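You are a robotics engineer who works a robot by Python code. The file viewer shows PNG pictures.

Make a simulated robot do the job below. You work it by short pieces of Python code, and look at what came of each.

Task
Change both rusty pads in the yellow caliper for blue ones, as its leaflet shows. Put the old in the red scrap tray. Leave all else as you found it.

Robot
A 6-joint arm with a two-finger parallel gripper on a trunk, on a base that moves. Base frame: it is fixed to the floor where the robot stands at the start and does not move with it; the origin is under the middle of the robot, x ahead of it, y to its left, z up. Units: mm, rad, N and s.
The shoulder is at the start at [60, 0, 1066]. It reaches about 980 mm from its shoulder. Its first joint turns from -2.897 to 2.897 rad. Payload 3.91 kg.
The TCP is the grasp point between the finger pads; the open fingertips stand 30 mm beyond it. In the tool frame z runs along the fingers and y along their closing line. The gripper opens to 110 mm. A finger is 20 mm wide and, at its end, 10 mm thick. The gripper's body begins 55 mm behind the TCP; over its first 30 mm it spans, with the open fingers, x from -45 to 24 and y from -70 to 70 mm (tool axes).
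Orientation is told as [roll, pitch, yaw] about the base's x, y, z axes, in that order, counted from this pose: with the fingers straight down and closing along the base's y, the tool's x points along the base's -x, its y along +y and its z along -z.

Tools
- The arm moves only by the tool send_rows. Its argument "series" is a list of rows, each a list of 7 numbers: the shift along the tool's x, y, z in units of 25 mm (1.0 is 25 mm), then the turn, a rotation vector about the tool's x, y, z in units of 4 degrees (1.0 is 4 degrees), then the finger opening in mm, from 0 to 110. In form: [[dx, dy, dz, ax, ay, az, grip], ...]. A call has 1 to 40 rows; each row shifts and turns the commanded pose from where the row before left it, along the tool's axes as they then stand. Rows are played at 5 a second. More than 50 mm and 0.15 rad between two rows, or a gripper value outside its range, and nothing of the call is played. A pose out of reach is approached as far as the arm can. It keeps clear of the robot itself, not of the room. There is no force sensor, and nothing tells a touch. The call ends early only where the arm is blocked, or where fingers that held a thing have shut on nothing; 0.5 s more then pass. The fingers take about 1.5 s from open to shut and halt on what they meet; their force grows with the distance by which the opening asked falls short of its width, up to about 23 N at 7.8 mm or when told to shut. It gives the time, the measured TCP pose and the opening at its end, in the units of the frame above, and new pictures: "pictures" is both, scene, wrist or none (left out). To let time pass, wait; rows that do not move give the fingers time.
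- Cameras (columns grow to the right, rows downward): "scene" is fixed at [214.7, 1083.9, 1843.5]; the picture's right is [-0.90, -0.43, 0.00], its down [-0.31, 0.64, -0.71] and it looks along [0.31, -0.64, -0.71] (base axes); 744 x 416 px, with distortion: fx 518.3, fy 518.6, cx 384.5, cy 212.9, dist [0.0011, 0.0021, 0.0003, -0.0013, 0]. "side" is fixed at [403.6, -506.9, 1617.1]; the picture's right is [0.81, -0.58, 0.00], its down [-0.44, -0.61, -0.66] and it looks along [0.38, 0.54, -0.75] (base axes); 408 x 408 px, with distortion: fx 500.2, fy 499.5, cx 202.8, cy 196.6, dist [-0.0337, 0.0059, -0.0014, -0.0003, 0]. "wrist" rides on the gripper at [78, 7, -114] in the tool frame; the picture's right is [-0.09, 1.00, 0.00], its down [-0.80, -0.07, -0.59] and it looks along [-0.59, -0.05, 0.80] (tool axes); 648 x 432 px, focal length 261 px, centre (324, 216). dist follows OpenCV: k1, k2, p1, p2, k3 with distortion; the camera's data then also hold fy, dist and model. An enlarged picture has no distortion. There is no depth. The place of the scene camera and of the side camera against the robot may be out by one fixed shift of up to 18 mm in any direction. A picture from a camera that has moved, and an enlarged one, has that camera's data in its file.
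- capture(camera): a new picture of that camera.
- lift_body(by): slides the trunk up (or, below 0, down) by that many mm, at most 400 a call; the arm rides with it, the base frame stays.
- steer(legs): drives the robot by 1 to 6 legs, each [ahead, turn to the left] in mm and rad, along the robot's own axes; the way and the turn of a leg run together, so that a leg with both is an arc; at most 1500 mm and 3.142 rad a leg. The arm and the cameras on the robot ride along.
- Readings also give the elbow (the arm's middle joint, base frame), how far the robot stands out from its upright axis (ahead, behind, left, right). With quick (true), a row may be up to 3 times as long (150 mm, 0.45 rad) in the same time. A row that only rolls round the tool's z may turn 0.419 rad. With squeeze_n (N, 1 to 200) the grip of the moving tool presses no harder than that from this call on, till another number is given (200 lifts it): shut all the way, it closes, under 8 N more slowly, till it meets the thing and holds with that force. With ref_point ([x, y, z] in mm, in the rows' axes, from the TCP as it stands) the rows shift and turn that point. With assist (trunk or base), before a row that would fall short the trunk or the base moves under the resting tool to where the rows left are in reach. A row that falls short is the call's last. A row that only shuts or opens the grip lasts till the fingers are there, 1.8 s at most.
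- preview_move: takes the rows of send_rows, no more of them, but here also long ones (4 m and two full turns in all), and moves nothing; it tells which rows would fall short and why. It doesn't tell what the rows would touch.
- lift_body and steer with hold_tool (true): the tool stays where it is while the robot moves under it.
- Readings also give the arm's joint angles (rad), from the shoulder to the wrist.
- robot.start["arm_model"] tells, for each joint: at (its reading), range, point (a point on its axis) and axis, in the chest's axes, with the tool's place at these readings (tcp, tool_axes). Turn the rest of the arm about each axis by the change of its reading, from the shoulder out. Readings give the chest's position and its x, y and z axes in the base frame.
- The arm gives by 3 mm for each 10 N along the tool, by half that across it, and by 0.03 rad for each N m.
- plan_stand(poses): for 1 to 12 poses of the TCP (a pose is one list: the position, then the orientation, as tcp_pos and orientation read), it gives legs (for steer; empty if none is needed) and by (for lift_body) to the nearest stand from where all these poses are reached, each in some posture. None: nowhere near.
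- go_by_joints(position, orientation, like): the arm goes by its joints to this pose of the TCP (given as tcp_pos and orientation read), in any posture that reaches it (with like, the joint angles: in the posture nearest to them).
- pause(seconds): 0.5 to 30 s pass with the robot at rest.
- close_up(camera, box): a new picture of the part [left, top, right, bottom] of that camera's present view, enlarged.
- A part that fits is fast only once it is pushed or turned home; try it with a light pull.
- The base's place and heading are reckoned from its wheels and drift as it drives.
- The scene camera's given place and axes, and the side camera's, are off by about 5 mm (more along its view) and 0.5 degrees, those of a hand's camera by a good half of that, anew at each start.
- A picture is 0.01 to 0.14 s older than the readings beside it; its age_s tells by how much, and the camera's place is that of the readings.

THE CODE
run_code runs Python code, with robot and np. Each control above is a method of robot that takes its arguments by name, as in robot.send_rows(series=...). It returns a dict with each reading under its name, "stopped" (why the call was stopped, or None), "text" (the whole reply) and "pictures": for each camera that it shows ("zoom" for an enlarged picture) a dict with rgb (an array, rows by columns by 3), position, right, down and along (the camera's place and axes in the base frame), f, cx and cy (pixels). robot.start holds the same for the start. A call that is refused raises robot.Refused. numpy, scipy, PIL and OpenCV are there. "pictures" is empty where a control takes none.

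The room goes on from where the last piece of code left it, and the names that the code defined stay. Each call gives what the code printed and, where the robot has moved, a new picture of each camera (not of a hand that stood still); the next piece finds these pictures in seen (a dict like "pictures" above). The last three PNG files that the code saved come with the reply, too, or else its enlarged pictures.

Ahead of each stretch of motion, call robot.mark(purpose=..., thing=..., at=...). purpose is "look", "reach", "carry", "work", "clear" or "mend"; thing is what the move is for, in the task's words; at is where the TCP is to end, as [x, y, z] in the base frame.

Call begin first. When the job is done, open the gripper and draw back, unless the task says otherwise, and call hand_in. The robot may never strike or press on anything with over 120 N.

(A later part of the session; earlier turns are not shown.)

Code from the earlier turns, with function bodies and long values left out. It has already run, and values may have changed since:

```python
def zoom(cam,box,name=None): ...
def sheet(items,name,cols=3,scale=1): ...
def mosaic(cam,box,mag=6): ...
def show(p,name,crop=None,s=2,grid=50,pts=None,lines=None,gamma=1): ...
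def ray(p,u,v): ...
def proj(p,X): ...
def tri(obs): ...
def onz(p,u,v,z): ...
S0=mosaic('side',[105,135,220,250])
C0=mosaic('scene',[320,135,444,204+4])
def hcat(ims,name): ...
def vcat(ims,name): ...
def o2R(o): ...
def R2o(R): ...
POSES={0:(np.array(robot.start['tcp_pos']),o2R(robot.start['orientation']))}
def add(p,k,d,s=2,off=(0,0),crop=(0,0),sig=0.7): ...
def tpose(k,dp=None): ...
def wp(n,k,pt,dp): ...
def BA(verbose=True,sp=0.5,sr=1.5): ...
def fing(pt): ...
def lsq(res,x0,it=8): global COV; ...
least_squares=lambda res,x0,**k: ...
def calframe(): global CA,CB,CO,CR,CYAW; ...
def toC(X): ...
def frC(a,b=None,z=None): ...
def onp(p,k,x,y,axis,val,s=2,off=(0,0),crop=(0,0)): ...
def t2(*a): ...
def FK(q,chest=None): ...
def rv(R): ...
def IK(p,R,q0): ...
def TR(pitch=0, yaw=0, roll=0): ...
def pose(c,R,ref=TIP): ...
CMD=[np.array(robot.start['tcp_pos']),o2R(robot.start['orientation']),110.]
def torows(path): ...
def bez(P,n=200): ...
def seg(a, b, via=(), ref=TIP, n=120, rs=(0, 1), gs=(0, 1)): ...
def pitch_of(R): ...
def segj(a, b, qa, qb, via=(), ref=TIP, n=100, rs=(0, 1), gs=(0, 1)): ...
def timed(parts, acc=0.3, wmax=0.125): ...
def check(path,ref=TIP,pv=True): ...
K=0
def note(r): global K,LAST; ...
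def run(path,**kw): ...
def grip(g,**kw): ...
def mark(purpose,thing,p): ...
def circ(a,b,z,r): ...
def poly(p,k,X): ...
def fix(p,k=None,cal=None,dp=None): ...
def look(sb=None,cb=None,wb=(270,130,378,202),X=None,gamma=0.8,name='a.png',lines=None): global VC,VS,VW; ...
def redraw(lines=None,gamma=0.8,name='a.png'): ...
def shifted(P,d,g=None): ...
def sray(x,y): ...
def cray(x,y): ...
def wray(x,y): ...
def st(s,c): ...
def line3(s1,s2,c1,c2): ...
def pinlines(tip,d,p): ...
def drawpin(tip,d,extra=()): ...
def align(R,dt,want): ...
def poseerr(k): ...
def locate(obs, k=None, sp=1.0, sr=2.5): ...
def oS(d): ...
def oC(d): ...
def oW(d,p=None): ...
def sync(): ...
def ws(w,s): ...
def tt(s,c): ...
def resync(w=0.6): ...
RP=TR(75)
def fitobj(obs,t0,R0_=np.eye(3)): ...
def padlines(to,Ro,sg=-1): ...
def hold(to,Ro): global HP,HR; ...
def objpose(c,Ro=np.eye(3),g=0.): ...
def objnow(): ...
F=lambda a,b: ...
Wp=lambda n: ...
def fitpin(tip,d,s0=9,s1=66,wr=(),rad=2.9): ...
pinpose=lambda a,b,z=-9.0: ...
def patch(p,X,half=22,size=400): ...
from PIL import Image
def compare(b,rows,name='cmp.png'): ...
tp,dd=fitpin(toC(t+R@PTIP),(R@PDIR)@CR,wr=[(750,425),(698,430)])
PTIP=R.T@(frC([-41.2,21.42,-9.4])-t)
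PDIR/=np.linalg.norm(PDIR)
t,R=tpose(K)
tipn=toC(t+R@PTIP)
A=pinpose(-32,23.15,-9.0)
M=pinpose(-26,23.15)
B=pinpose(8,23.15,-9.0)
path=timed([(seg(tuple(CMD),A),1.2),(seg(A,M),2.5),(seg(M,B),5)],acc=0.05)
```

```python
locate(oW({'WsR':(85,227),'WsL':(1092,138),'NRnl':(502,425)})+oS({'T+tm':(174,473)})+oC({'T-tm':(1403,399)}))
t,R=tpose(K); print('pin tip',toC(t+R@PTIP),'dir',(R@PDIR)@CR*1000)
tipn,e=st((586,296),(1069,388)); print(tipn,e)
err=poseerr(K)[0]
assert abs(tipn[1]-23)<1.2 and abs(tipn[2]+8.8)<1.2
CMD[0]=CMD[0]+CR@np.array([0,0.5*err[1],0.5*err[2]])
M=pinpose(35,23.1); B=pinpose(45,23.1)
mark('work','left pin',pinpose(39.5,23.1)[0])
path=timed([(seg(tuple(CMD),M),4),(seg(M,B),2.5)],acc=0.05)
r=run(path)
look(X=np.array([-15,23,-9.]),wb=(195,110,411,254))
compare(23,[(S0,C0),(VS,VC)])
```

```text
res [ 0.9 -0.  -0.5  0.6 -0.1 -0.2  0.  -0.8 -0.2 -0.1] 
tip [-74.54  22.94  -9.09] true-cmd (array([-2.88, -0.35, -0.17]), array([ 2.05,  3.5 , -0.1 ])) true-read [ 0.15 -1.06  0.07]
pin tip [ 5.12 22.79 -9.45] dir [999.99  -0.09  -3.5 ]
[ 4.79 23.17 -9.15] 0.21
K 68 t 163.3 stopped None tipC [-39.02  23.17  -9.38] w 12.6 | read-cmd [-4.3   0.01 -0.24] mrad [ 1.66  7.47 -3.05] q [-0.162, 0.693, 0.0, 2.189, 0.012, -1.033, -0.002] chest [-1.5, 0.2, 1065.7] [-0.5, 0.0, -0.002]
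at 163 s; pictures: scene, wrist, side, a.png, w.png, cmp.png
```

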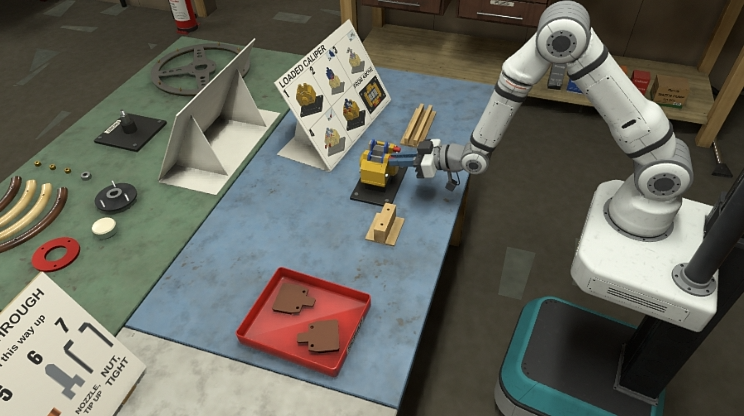

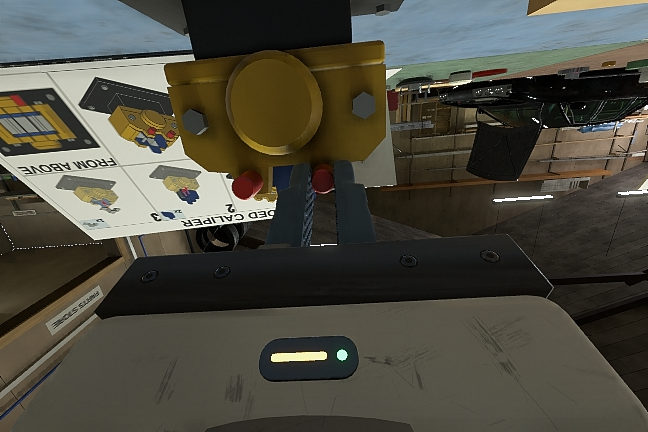

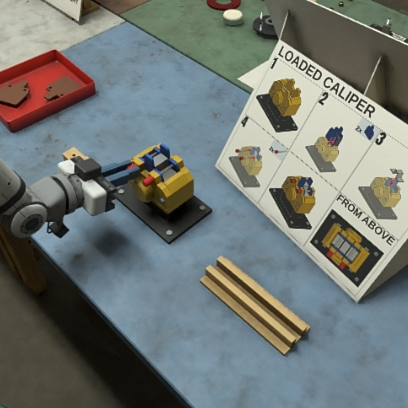

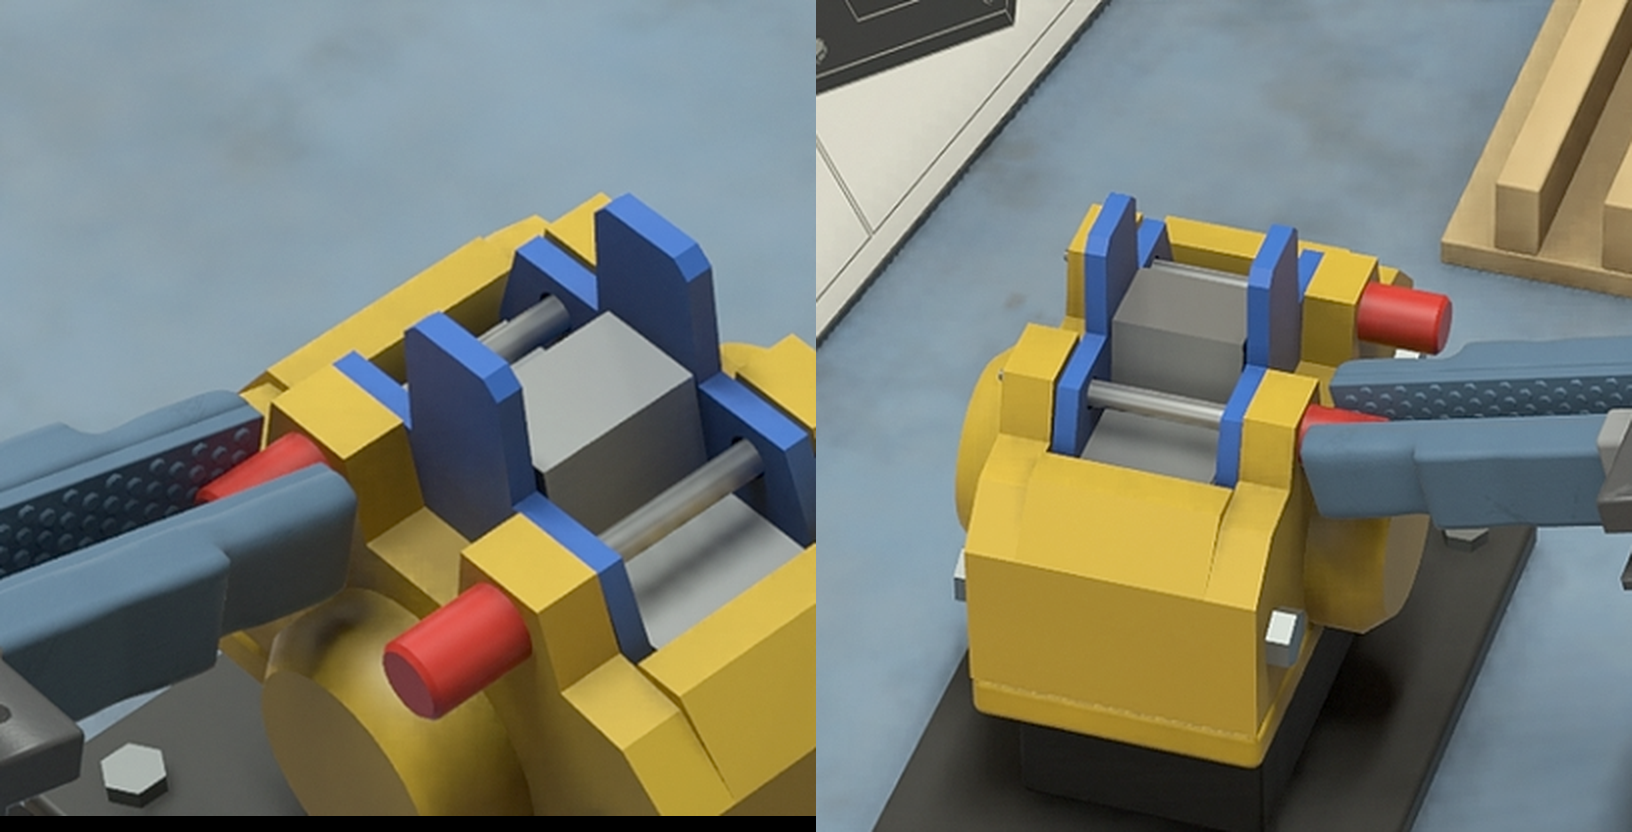

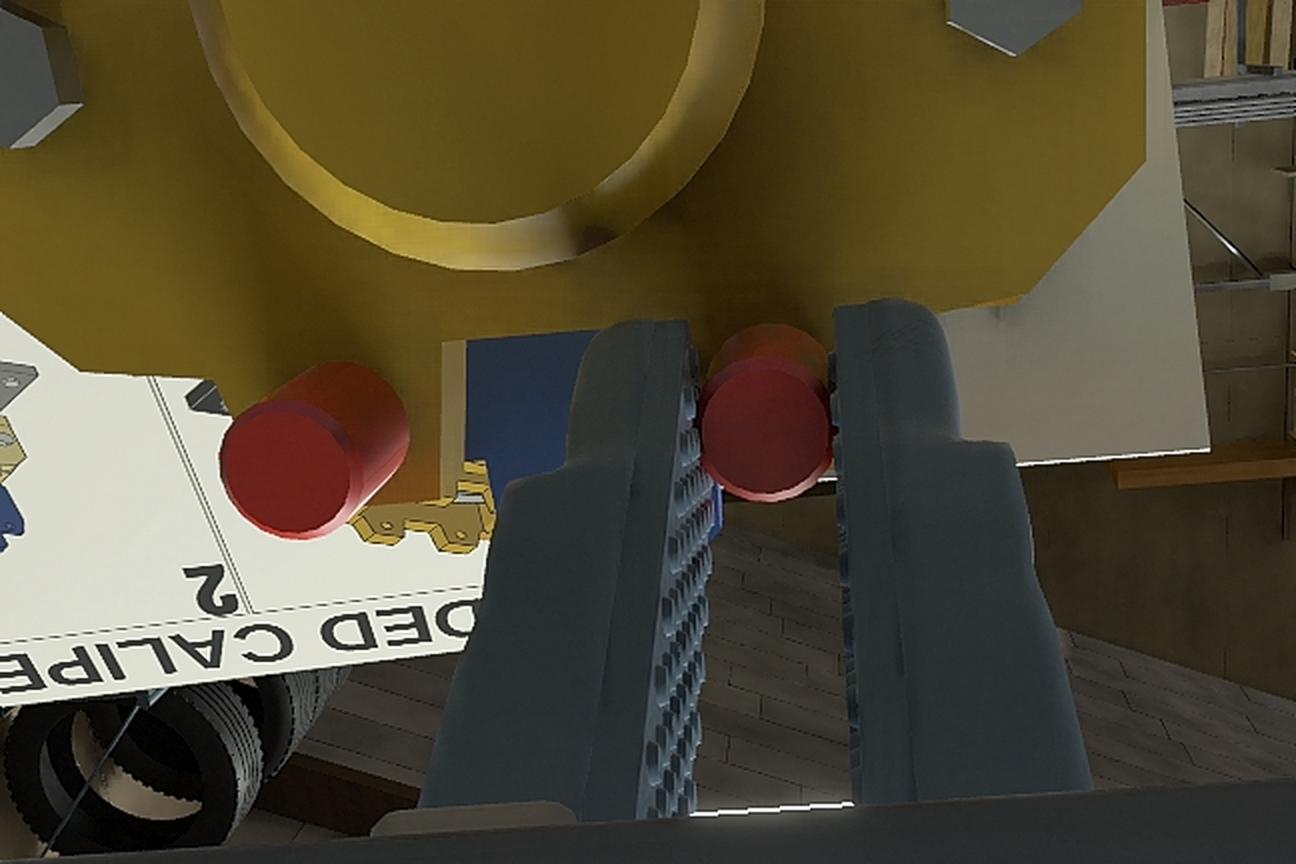

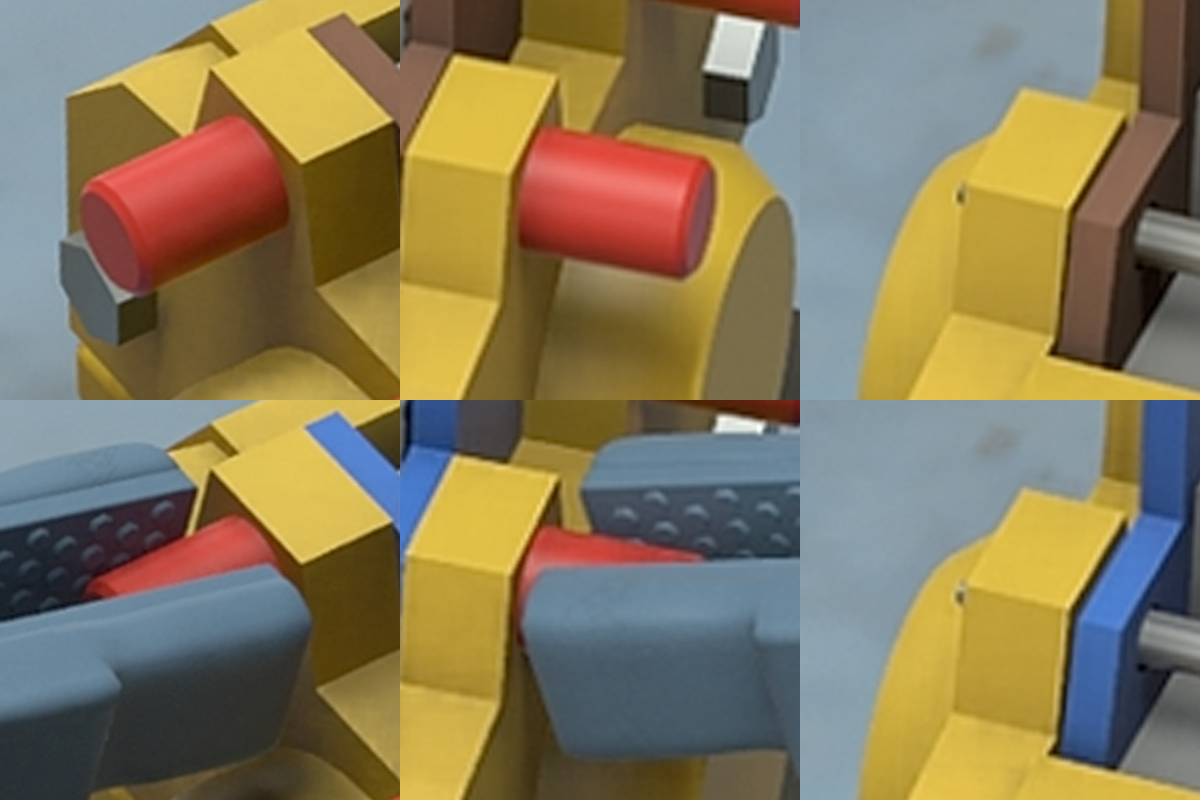

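```python
locate(oW({'WsL':(1146,160),'NRnl':(439,500)})+oS({'T+tm':(264,416)})+oC({'T-tm':(1329,389)}))
S68,C68=VS,VC
over=-poseerr(K)[0][0]; print('overtravel',over)
B=shifted(tuple(CMD),[-(over+1.2),0,0])
mark('work','left pin',B[0])
r=run(timed([(seg(tuple(CMD),B),1.8)],acc=0.04))
look(X=np.array([-15,23,-9.]),wb=(195,110,411,254))
compare(23,[(S68,C68),(VS,VC)])
```

```text
res [-0.9  1.1  0.9 -0.4  0.1 -0.7 -0.3 -1.9] 
tip [-40.25  23.15  -9.19] true-cmd (array([-5.59, -0.09, -0.27]), array([ 2.61,  7.24, -2.81])) true-read [-1.23 -0.03  0.18]
overtravel 5.593830991977846
K 69 t 164.4 stopped None tipC [-38.87  23.28  -9.46] w 12.6 | read-cmd [ 2.61  0.09 -0.44] mrad [ 1.36  3.47 -2.  ] q [-0.164, 0.693, 0.0, 2.192, 0.016, -1.04, -0.003] chest [-0.4, -1.2, 1065.9] [-0.4, 0.0, -0.002]
at 164 s; pictures: scene, wrist, side, a.png, w.png, cmp.png
```

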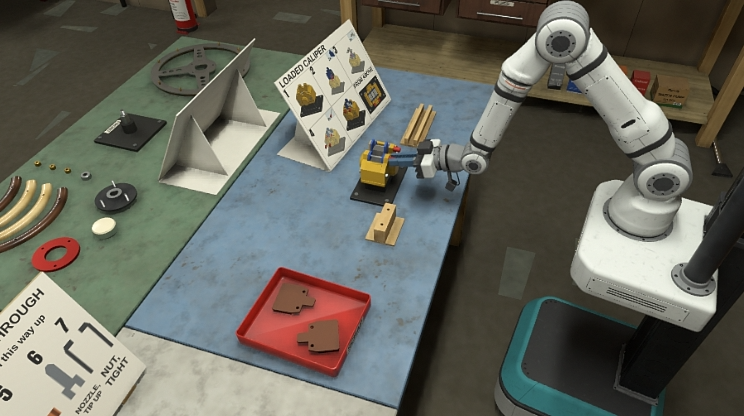

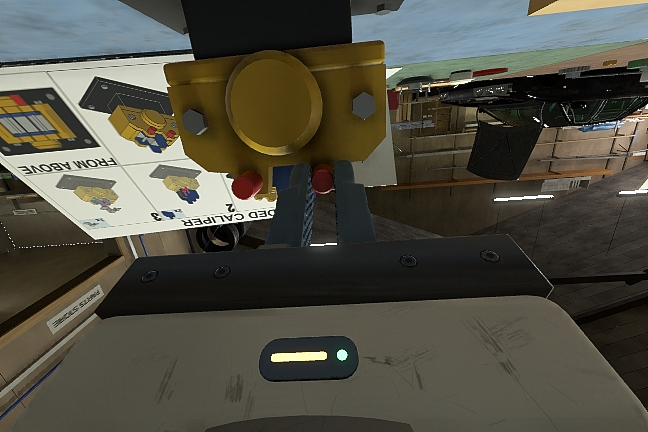

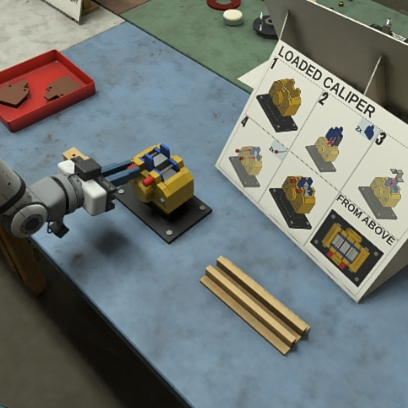

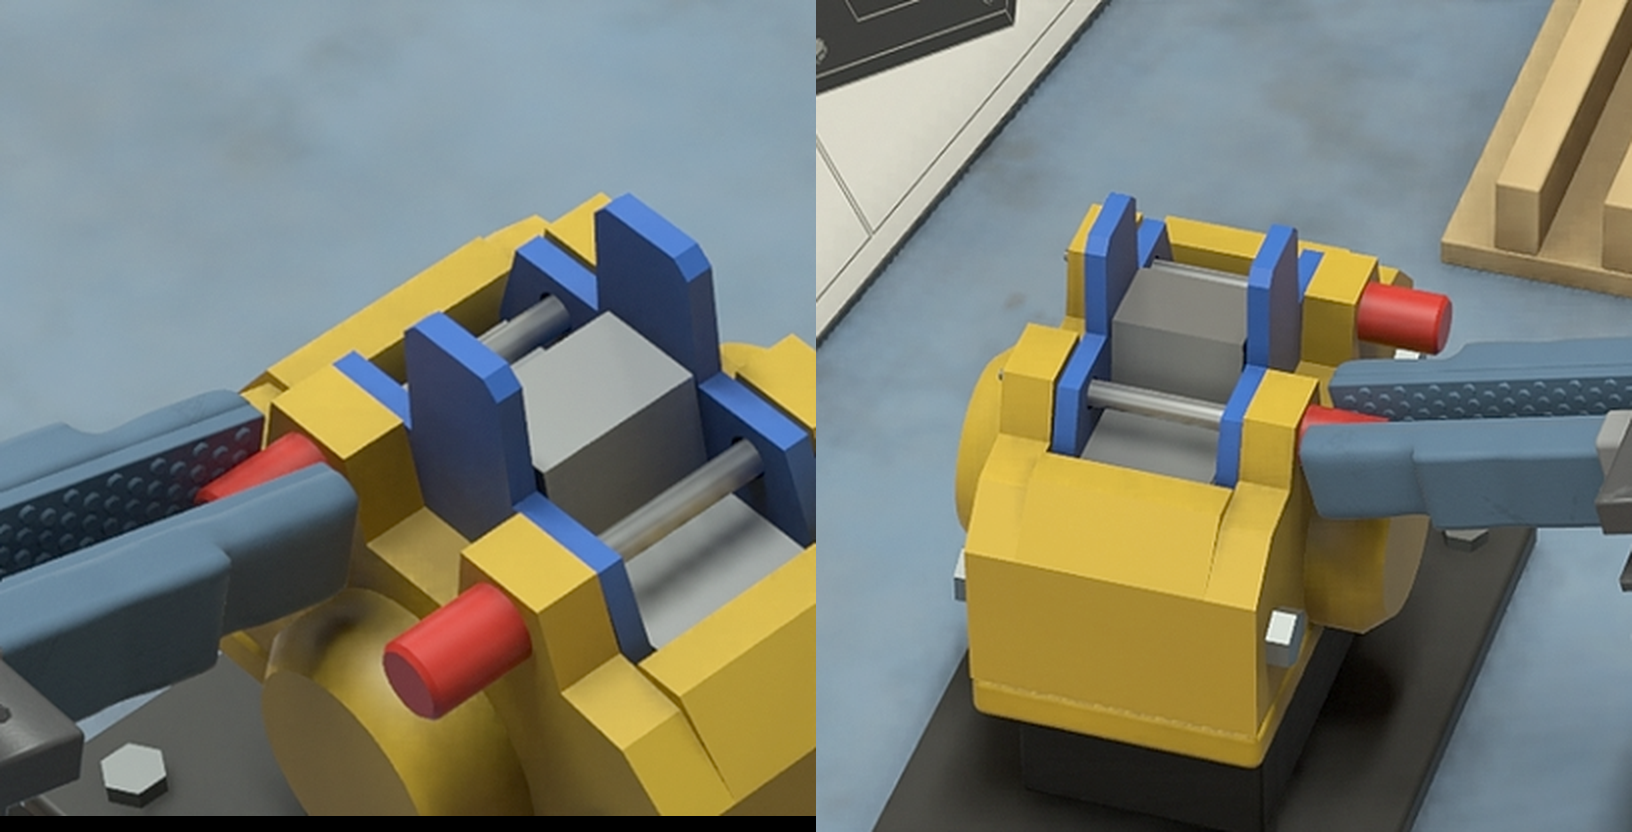

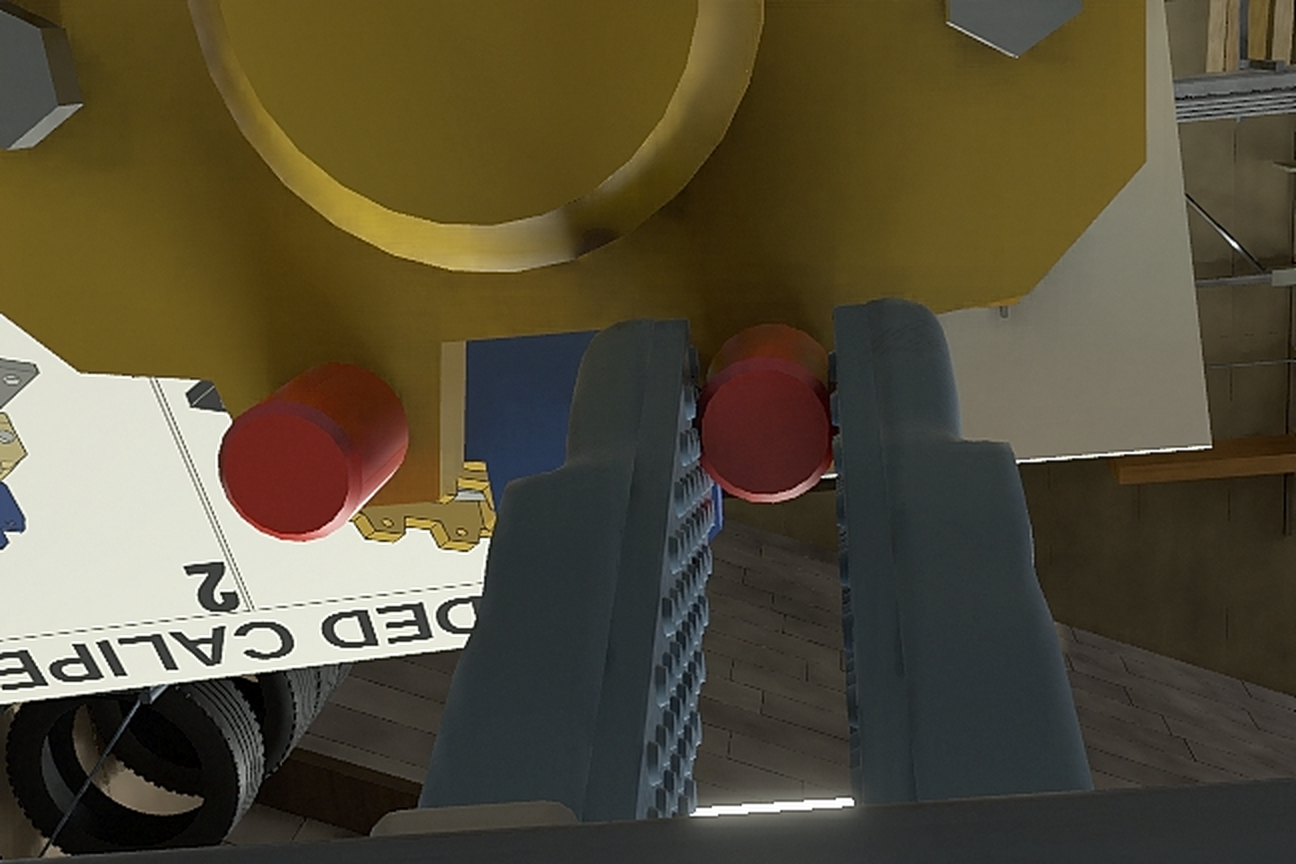

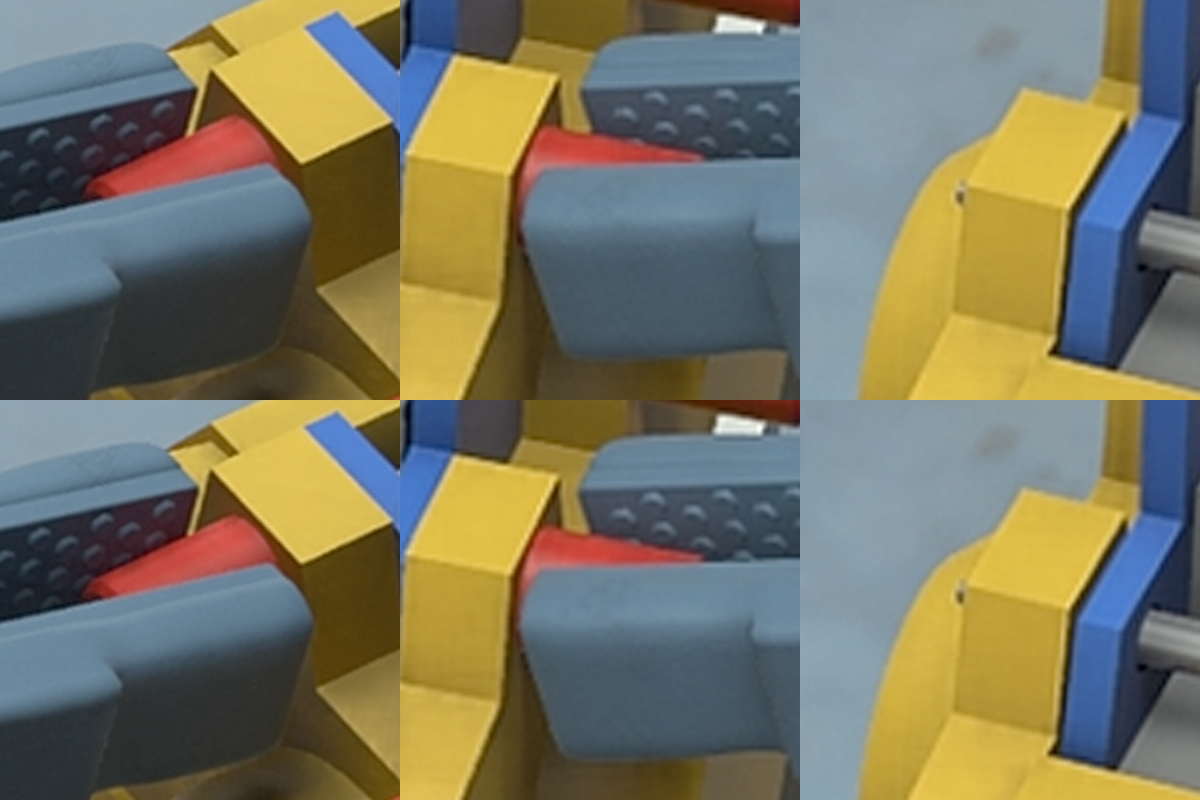

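```python
start=(CMD[0].copy(),CMD[1].copy(),28.)
A=shifted(start,[-20,0,0]); E=shifted(start,[-90,0,60],60)
path=timed([(seg(start,A),12),(seg(A,E,via=[(-100,23,-9)]),26)],acc=0.2)
check(path,pv=False)
pv=robot.preview_move(series=torows(path))['text']; print(pv)
assert pv.startswith('every row')
mark('clear','left pin',E[0])
r0=POSES[K][0].copy(); r=grip(28); print('spring back',(POSES[K][0]-r0)@CR)
r=run(path)
look(X=np.array([-10,0,-15.]),wb=(215,30,431,174))
Image.fromarray(np.vstack([np.hstack([patch(s,[-42,23,-9],size=330),patch(s,[-42,-23,-9],size=330),patch(c,[-42,23,-9],size=330),patch(c,[-42,-23,-9],size=330),patch(s,[0,0,0],half=45,size=330)]) for s,c in[(S0,C0),(VS,VC)]])).save('cmp.png')
```

```text
[-45.  23.  -9.] 74 28 [-0.16  0.69  0.    2.21  0.01 -1.05 -0.  ] 0.0
[-54.  23.  -9.] 74 28 [-0.16  0.68  0.    2.23  0.01 -1.07 -0.  ] 0.0
[-66.  23.  -9.] 74 30 [-0.17  0.67  0.    2.27  0.01 -1.1  -0.  ] 0.0
[-82.  23.  -4.] 74 37 [-0.17  0.65  0.    2.32  0.01 -1.12 -0.  ] 0.0
[-101.   23.    8.] 74 45 [-0.17  0.59  0.    2.38  0.01 -1.13 -0.  ] 0.0
[-116.   23.   25.] 74 52 [-0.17  0.53  0.    2.43  0.01 -1.12 -0.  ] 0.0
[-125.   23.   39.] 74 57 [-0.17  0.48  0.    2.46  0.02 -1.09 -0.  ] 0.0
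[-130.   23.   48.] 74 59 [-0.17  0.45  0.    2.47  0.02 -1.08 -0.  ] 0.0
[-131.   23.   51.] 74 60 [-0.17  0.44  0.    2.48  0.02 -1.07 -0.  ] 0.0
every row is in reach
K 70 t 165.4 stopped None tipC [-40.94  24.14  -9.53] w 27.9 | read-cmd [ 0.52  1.02 -0.54] mrad [-7.03  2.39 -1.86] q [-0.166, 0.693, 0.0, 2.196, 0.021, -1.047, -0.012] chest [-0.4, -1.2, 1065.9] [-0.5, 0.0, -0.002]
spring back [-2.08  0.93 -0.1 ]
K 71 t 167.5 stopped None tipC [-129.95   24.59   49.65] w 59.5 | read-cmd [ 1.55  1.47 -1.24] mrad [-1.09  6.47 -3.67] q [-0.169, 0.435, 0.0, 2.473, 0.023, -1.059, -0.007] chest [-0.5, -1.2, 1065.9] [-0.5, 0.0, -0.002]
at 168 s; pictures: scene, wrist, side, a.png, w.png, cmp.png
```

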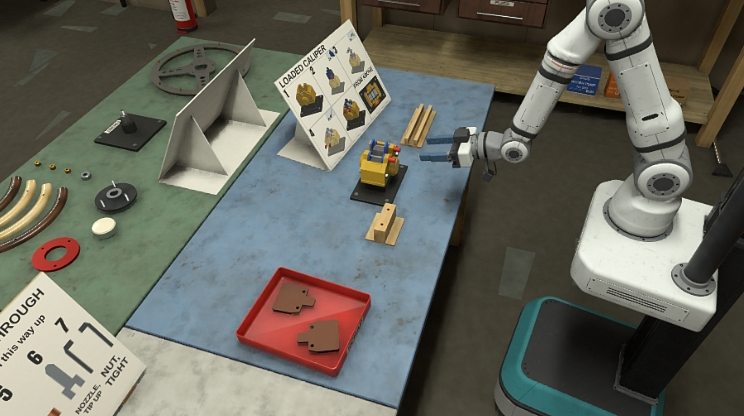

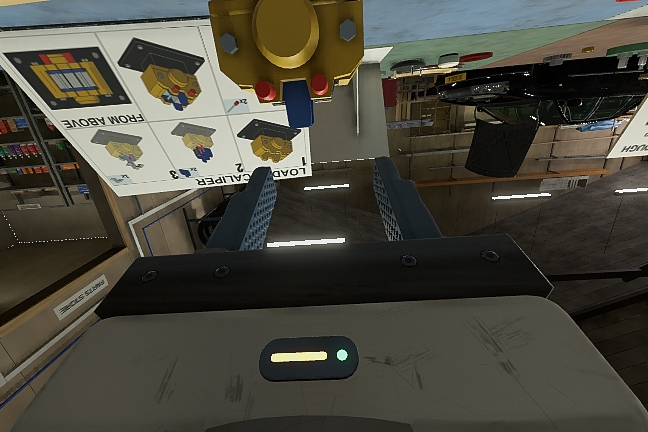

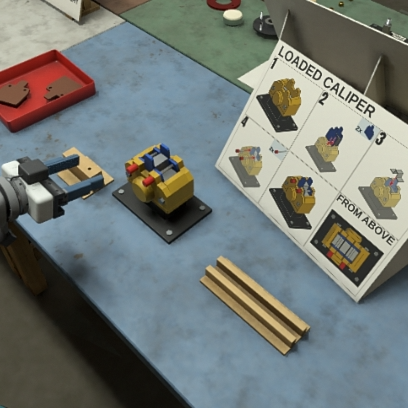

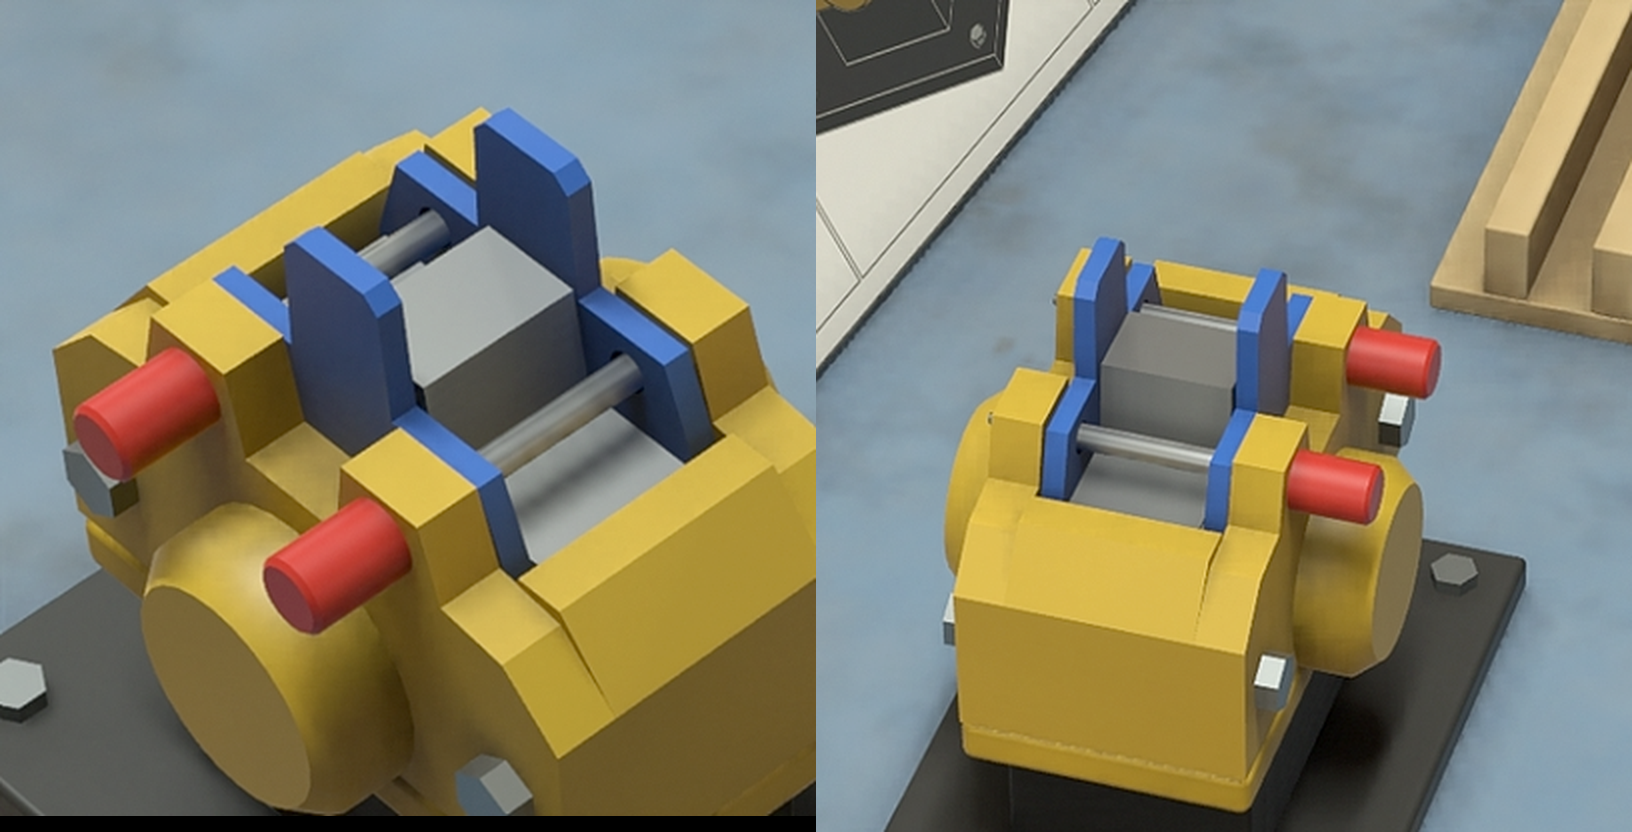

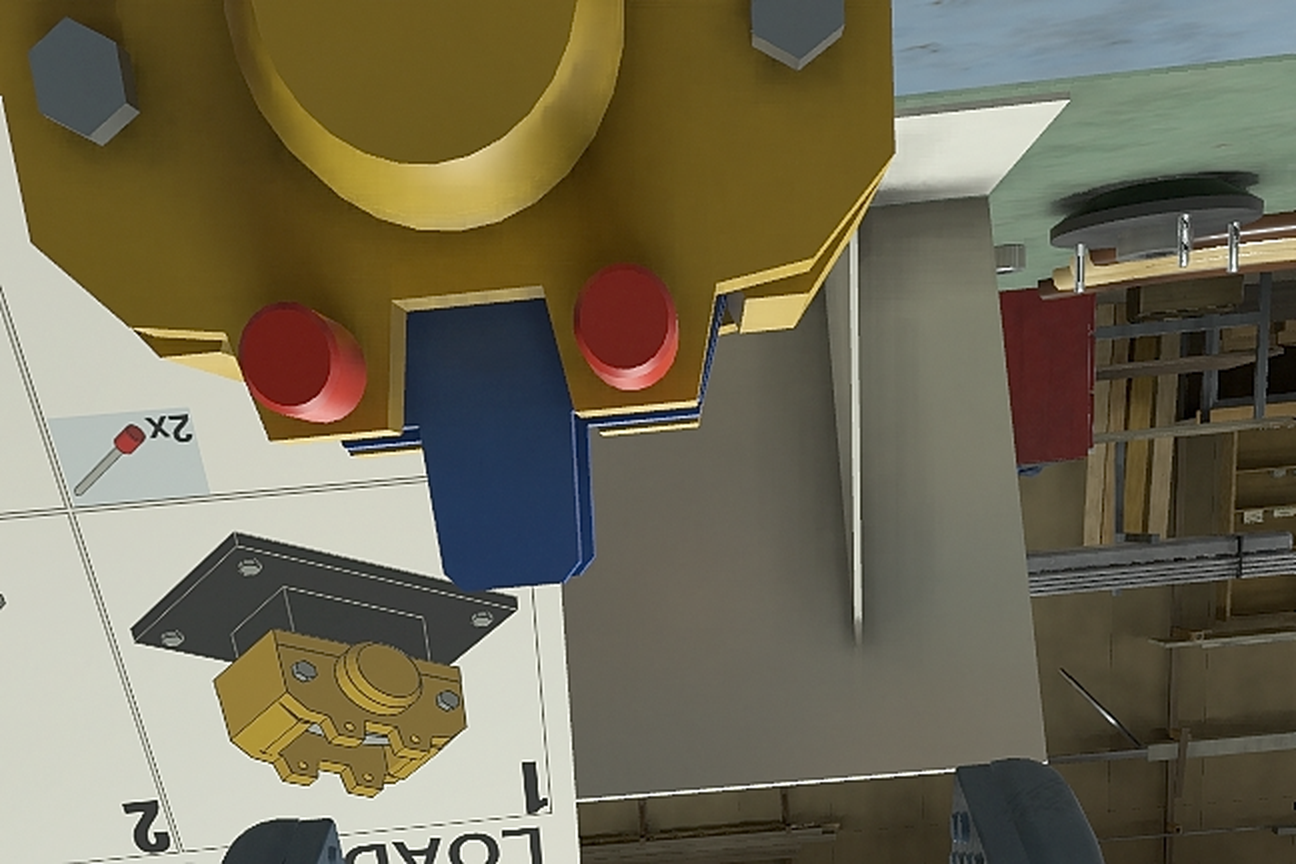

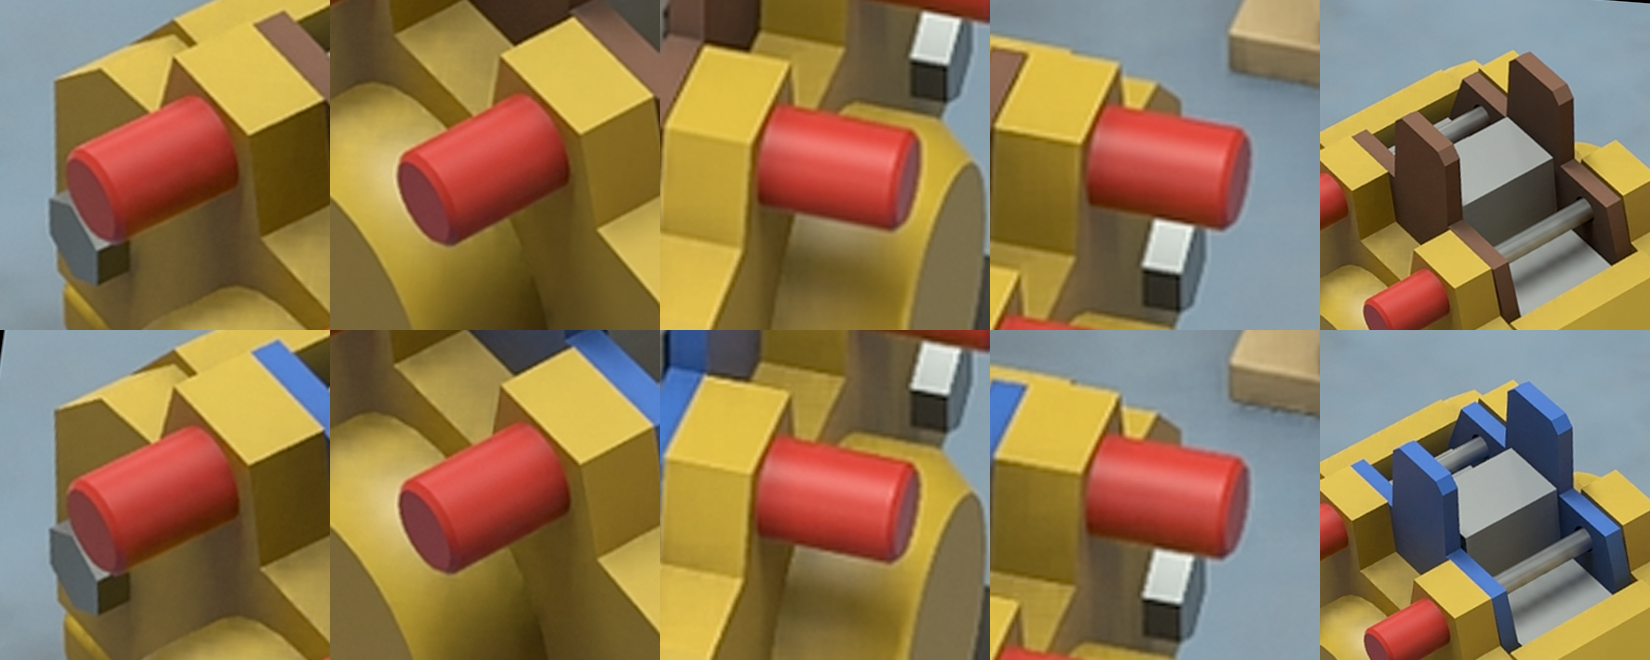

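```python
sc=robot.capture(camera='scene')['pictures']['scene']['rgb']; sd=robot.capture(camera='side')['pictures']['side']['rgb']
p0=robot.start['pictures']
pad=lambda im:np.pad(im,((0,416-im.shape[0]),(0,0),(0,0)))
Image.fromarray(np.vstack([np.hstack([p0['scene']['rgb'],pad(p0['side']['rgb'])]),np.hstack([sc,pad(sd)])]).astype(np.uint8)).save('all.png')
z=robot.close_up(camera='scene',box=[205,258,425,381])['pictures']['zoom']['rgb']; Image.fromarray(z.astype(np.uint8)).save('tray.png')
z=mosaic('side',[210,35,408,305],4)['rgb']; Image.fromarray(z.astype(np.uint8)).save('leaf.png')
```

```text
at 168 s; pictures: all.png, tray.png, leaf.png
```

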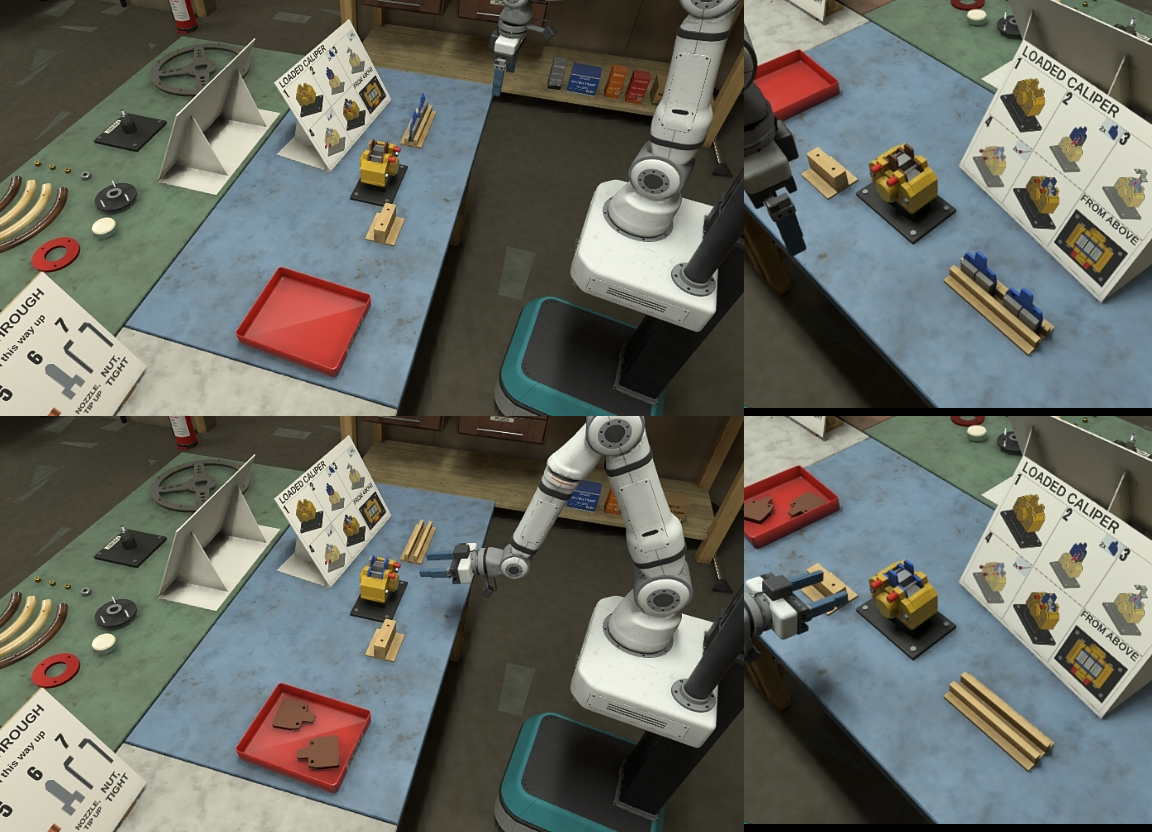

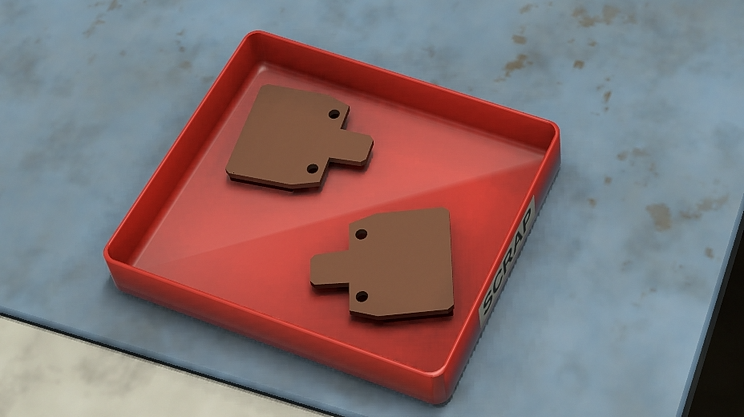

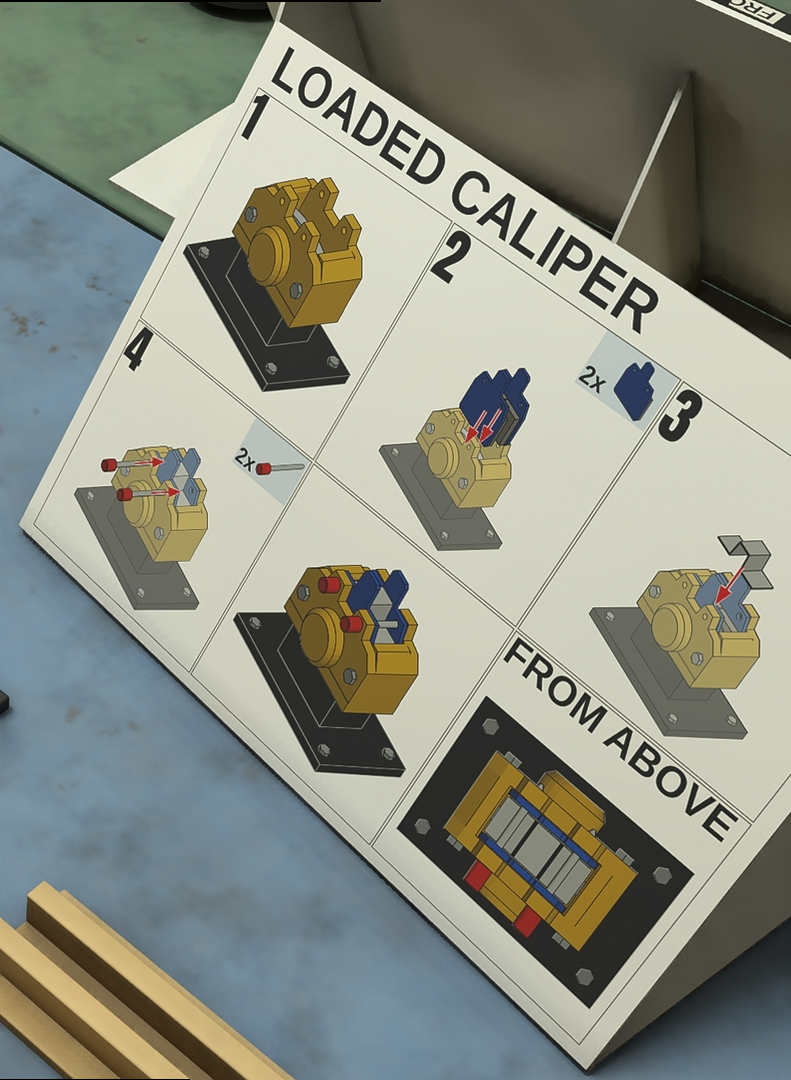

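Request:
hand_in()

```text
Handed in.
```

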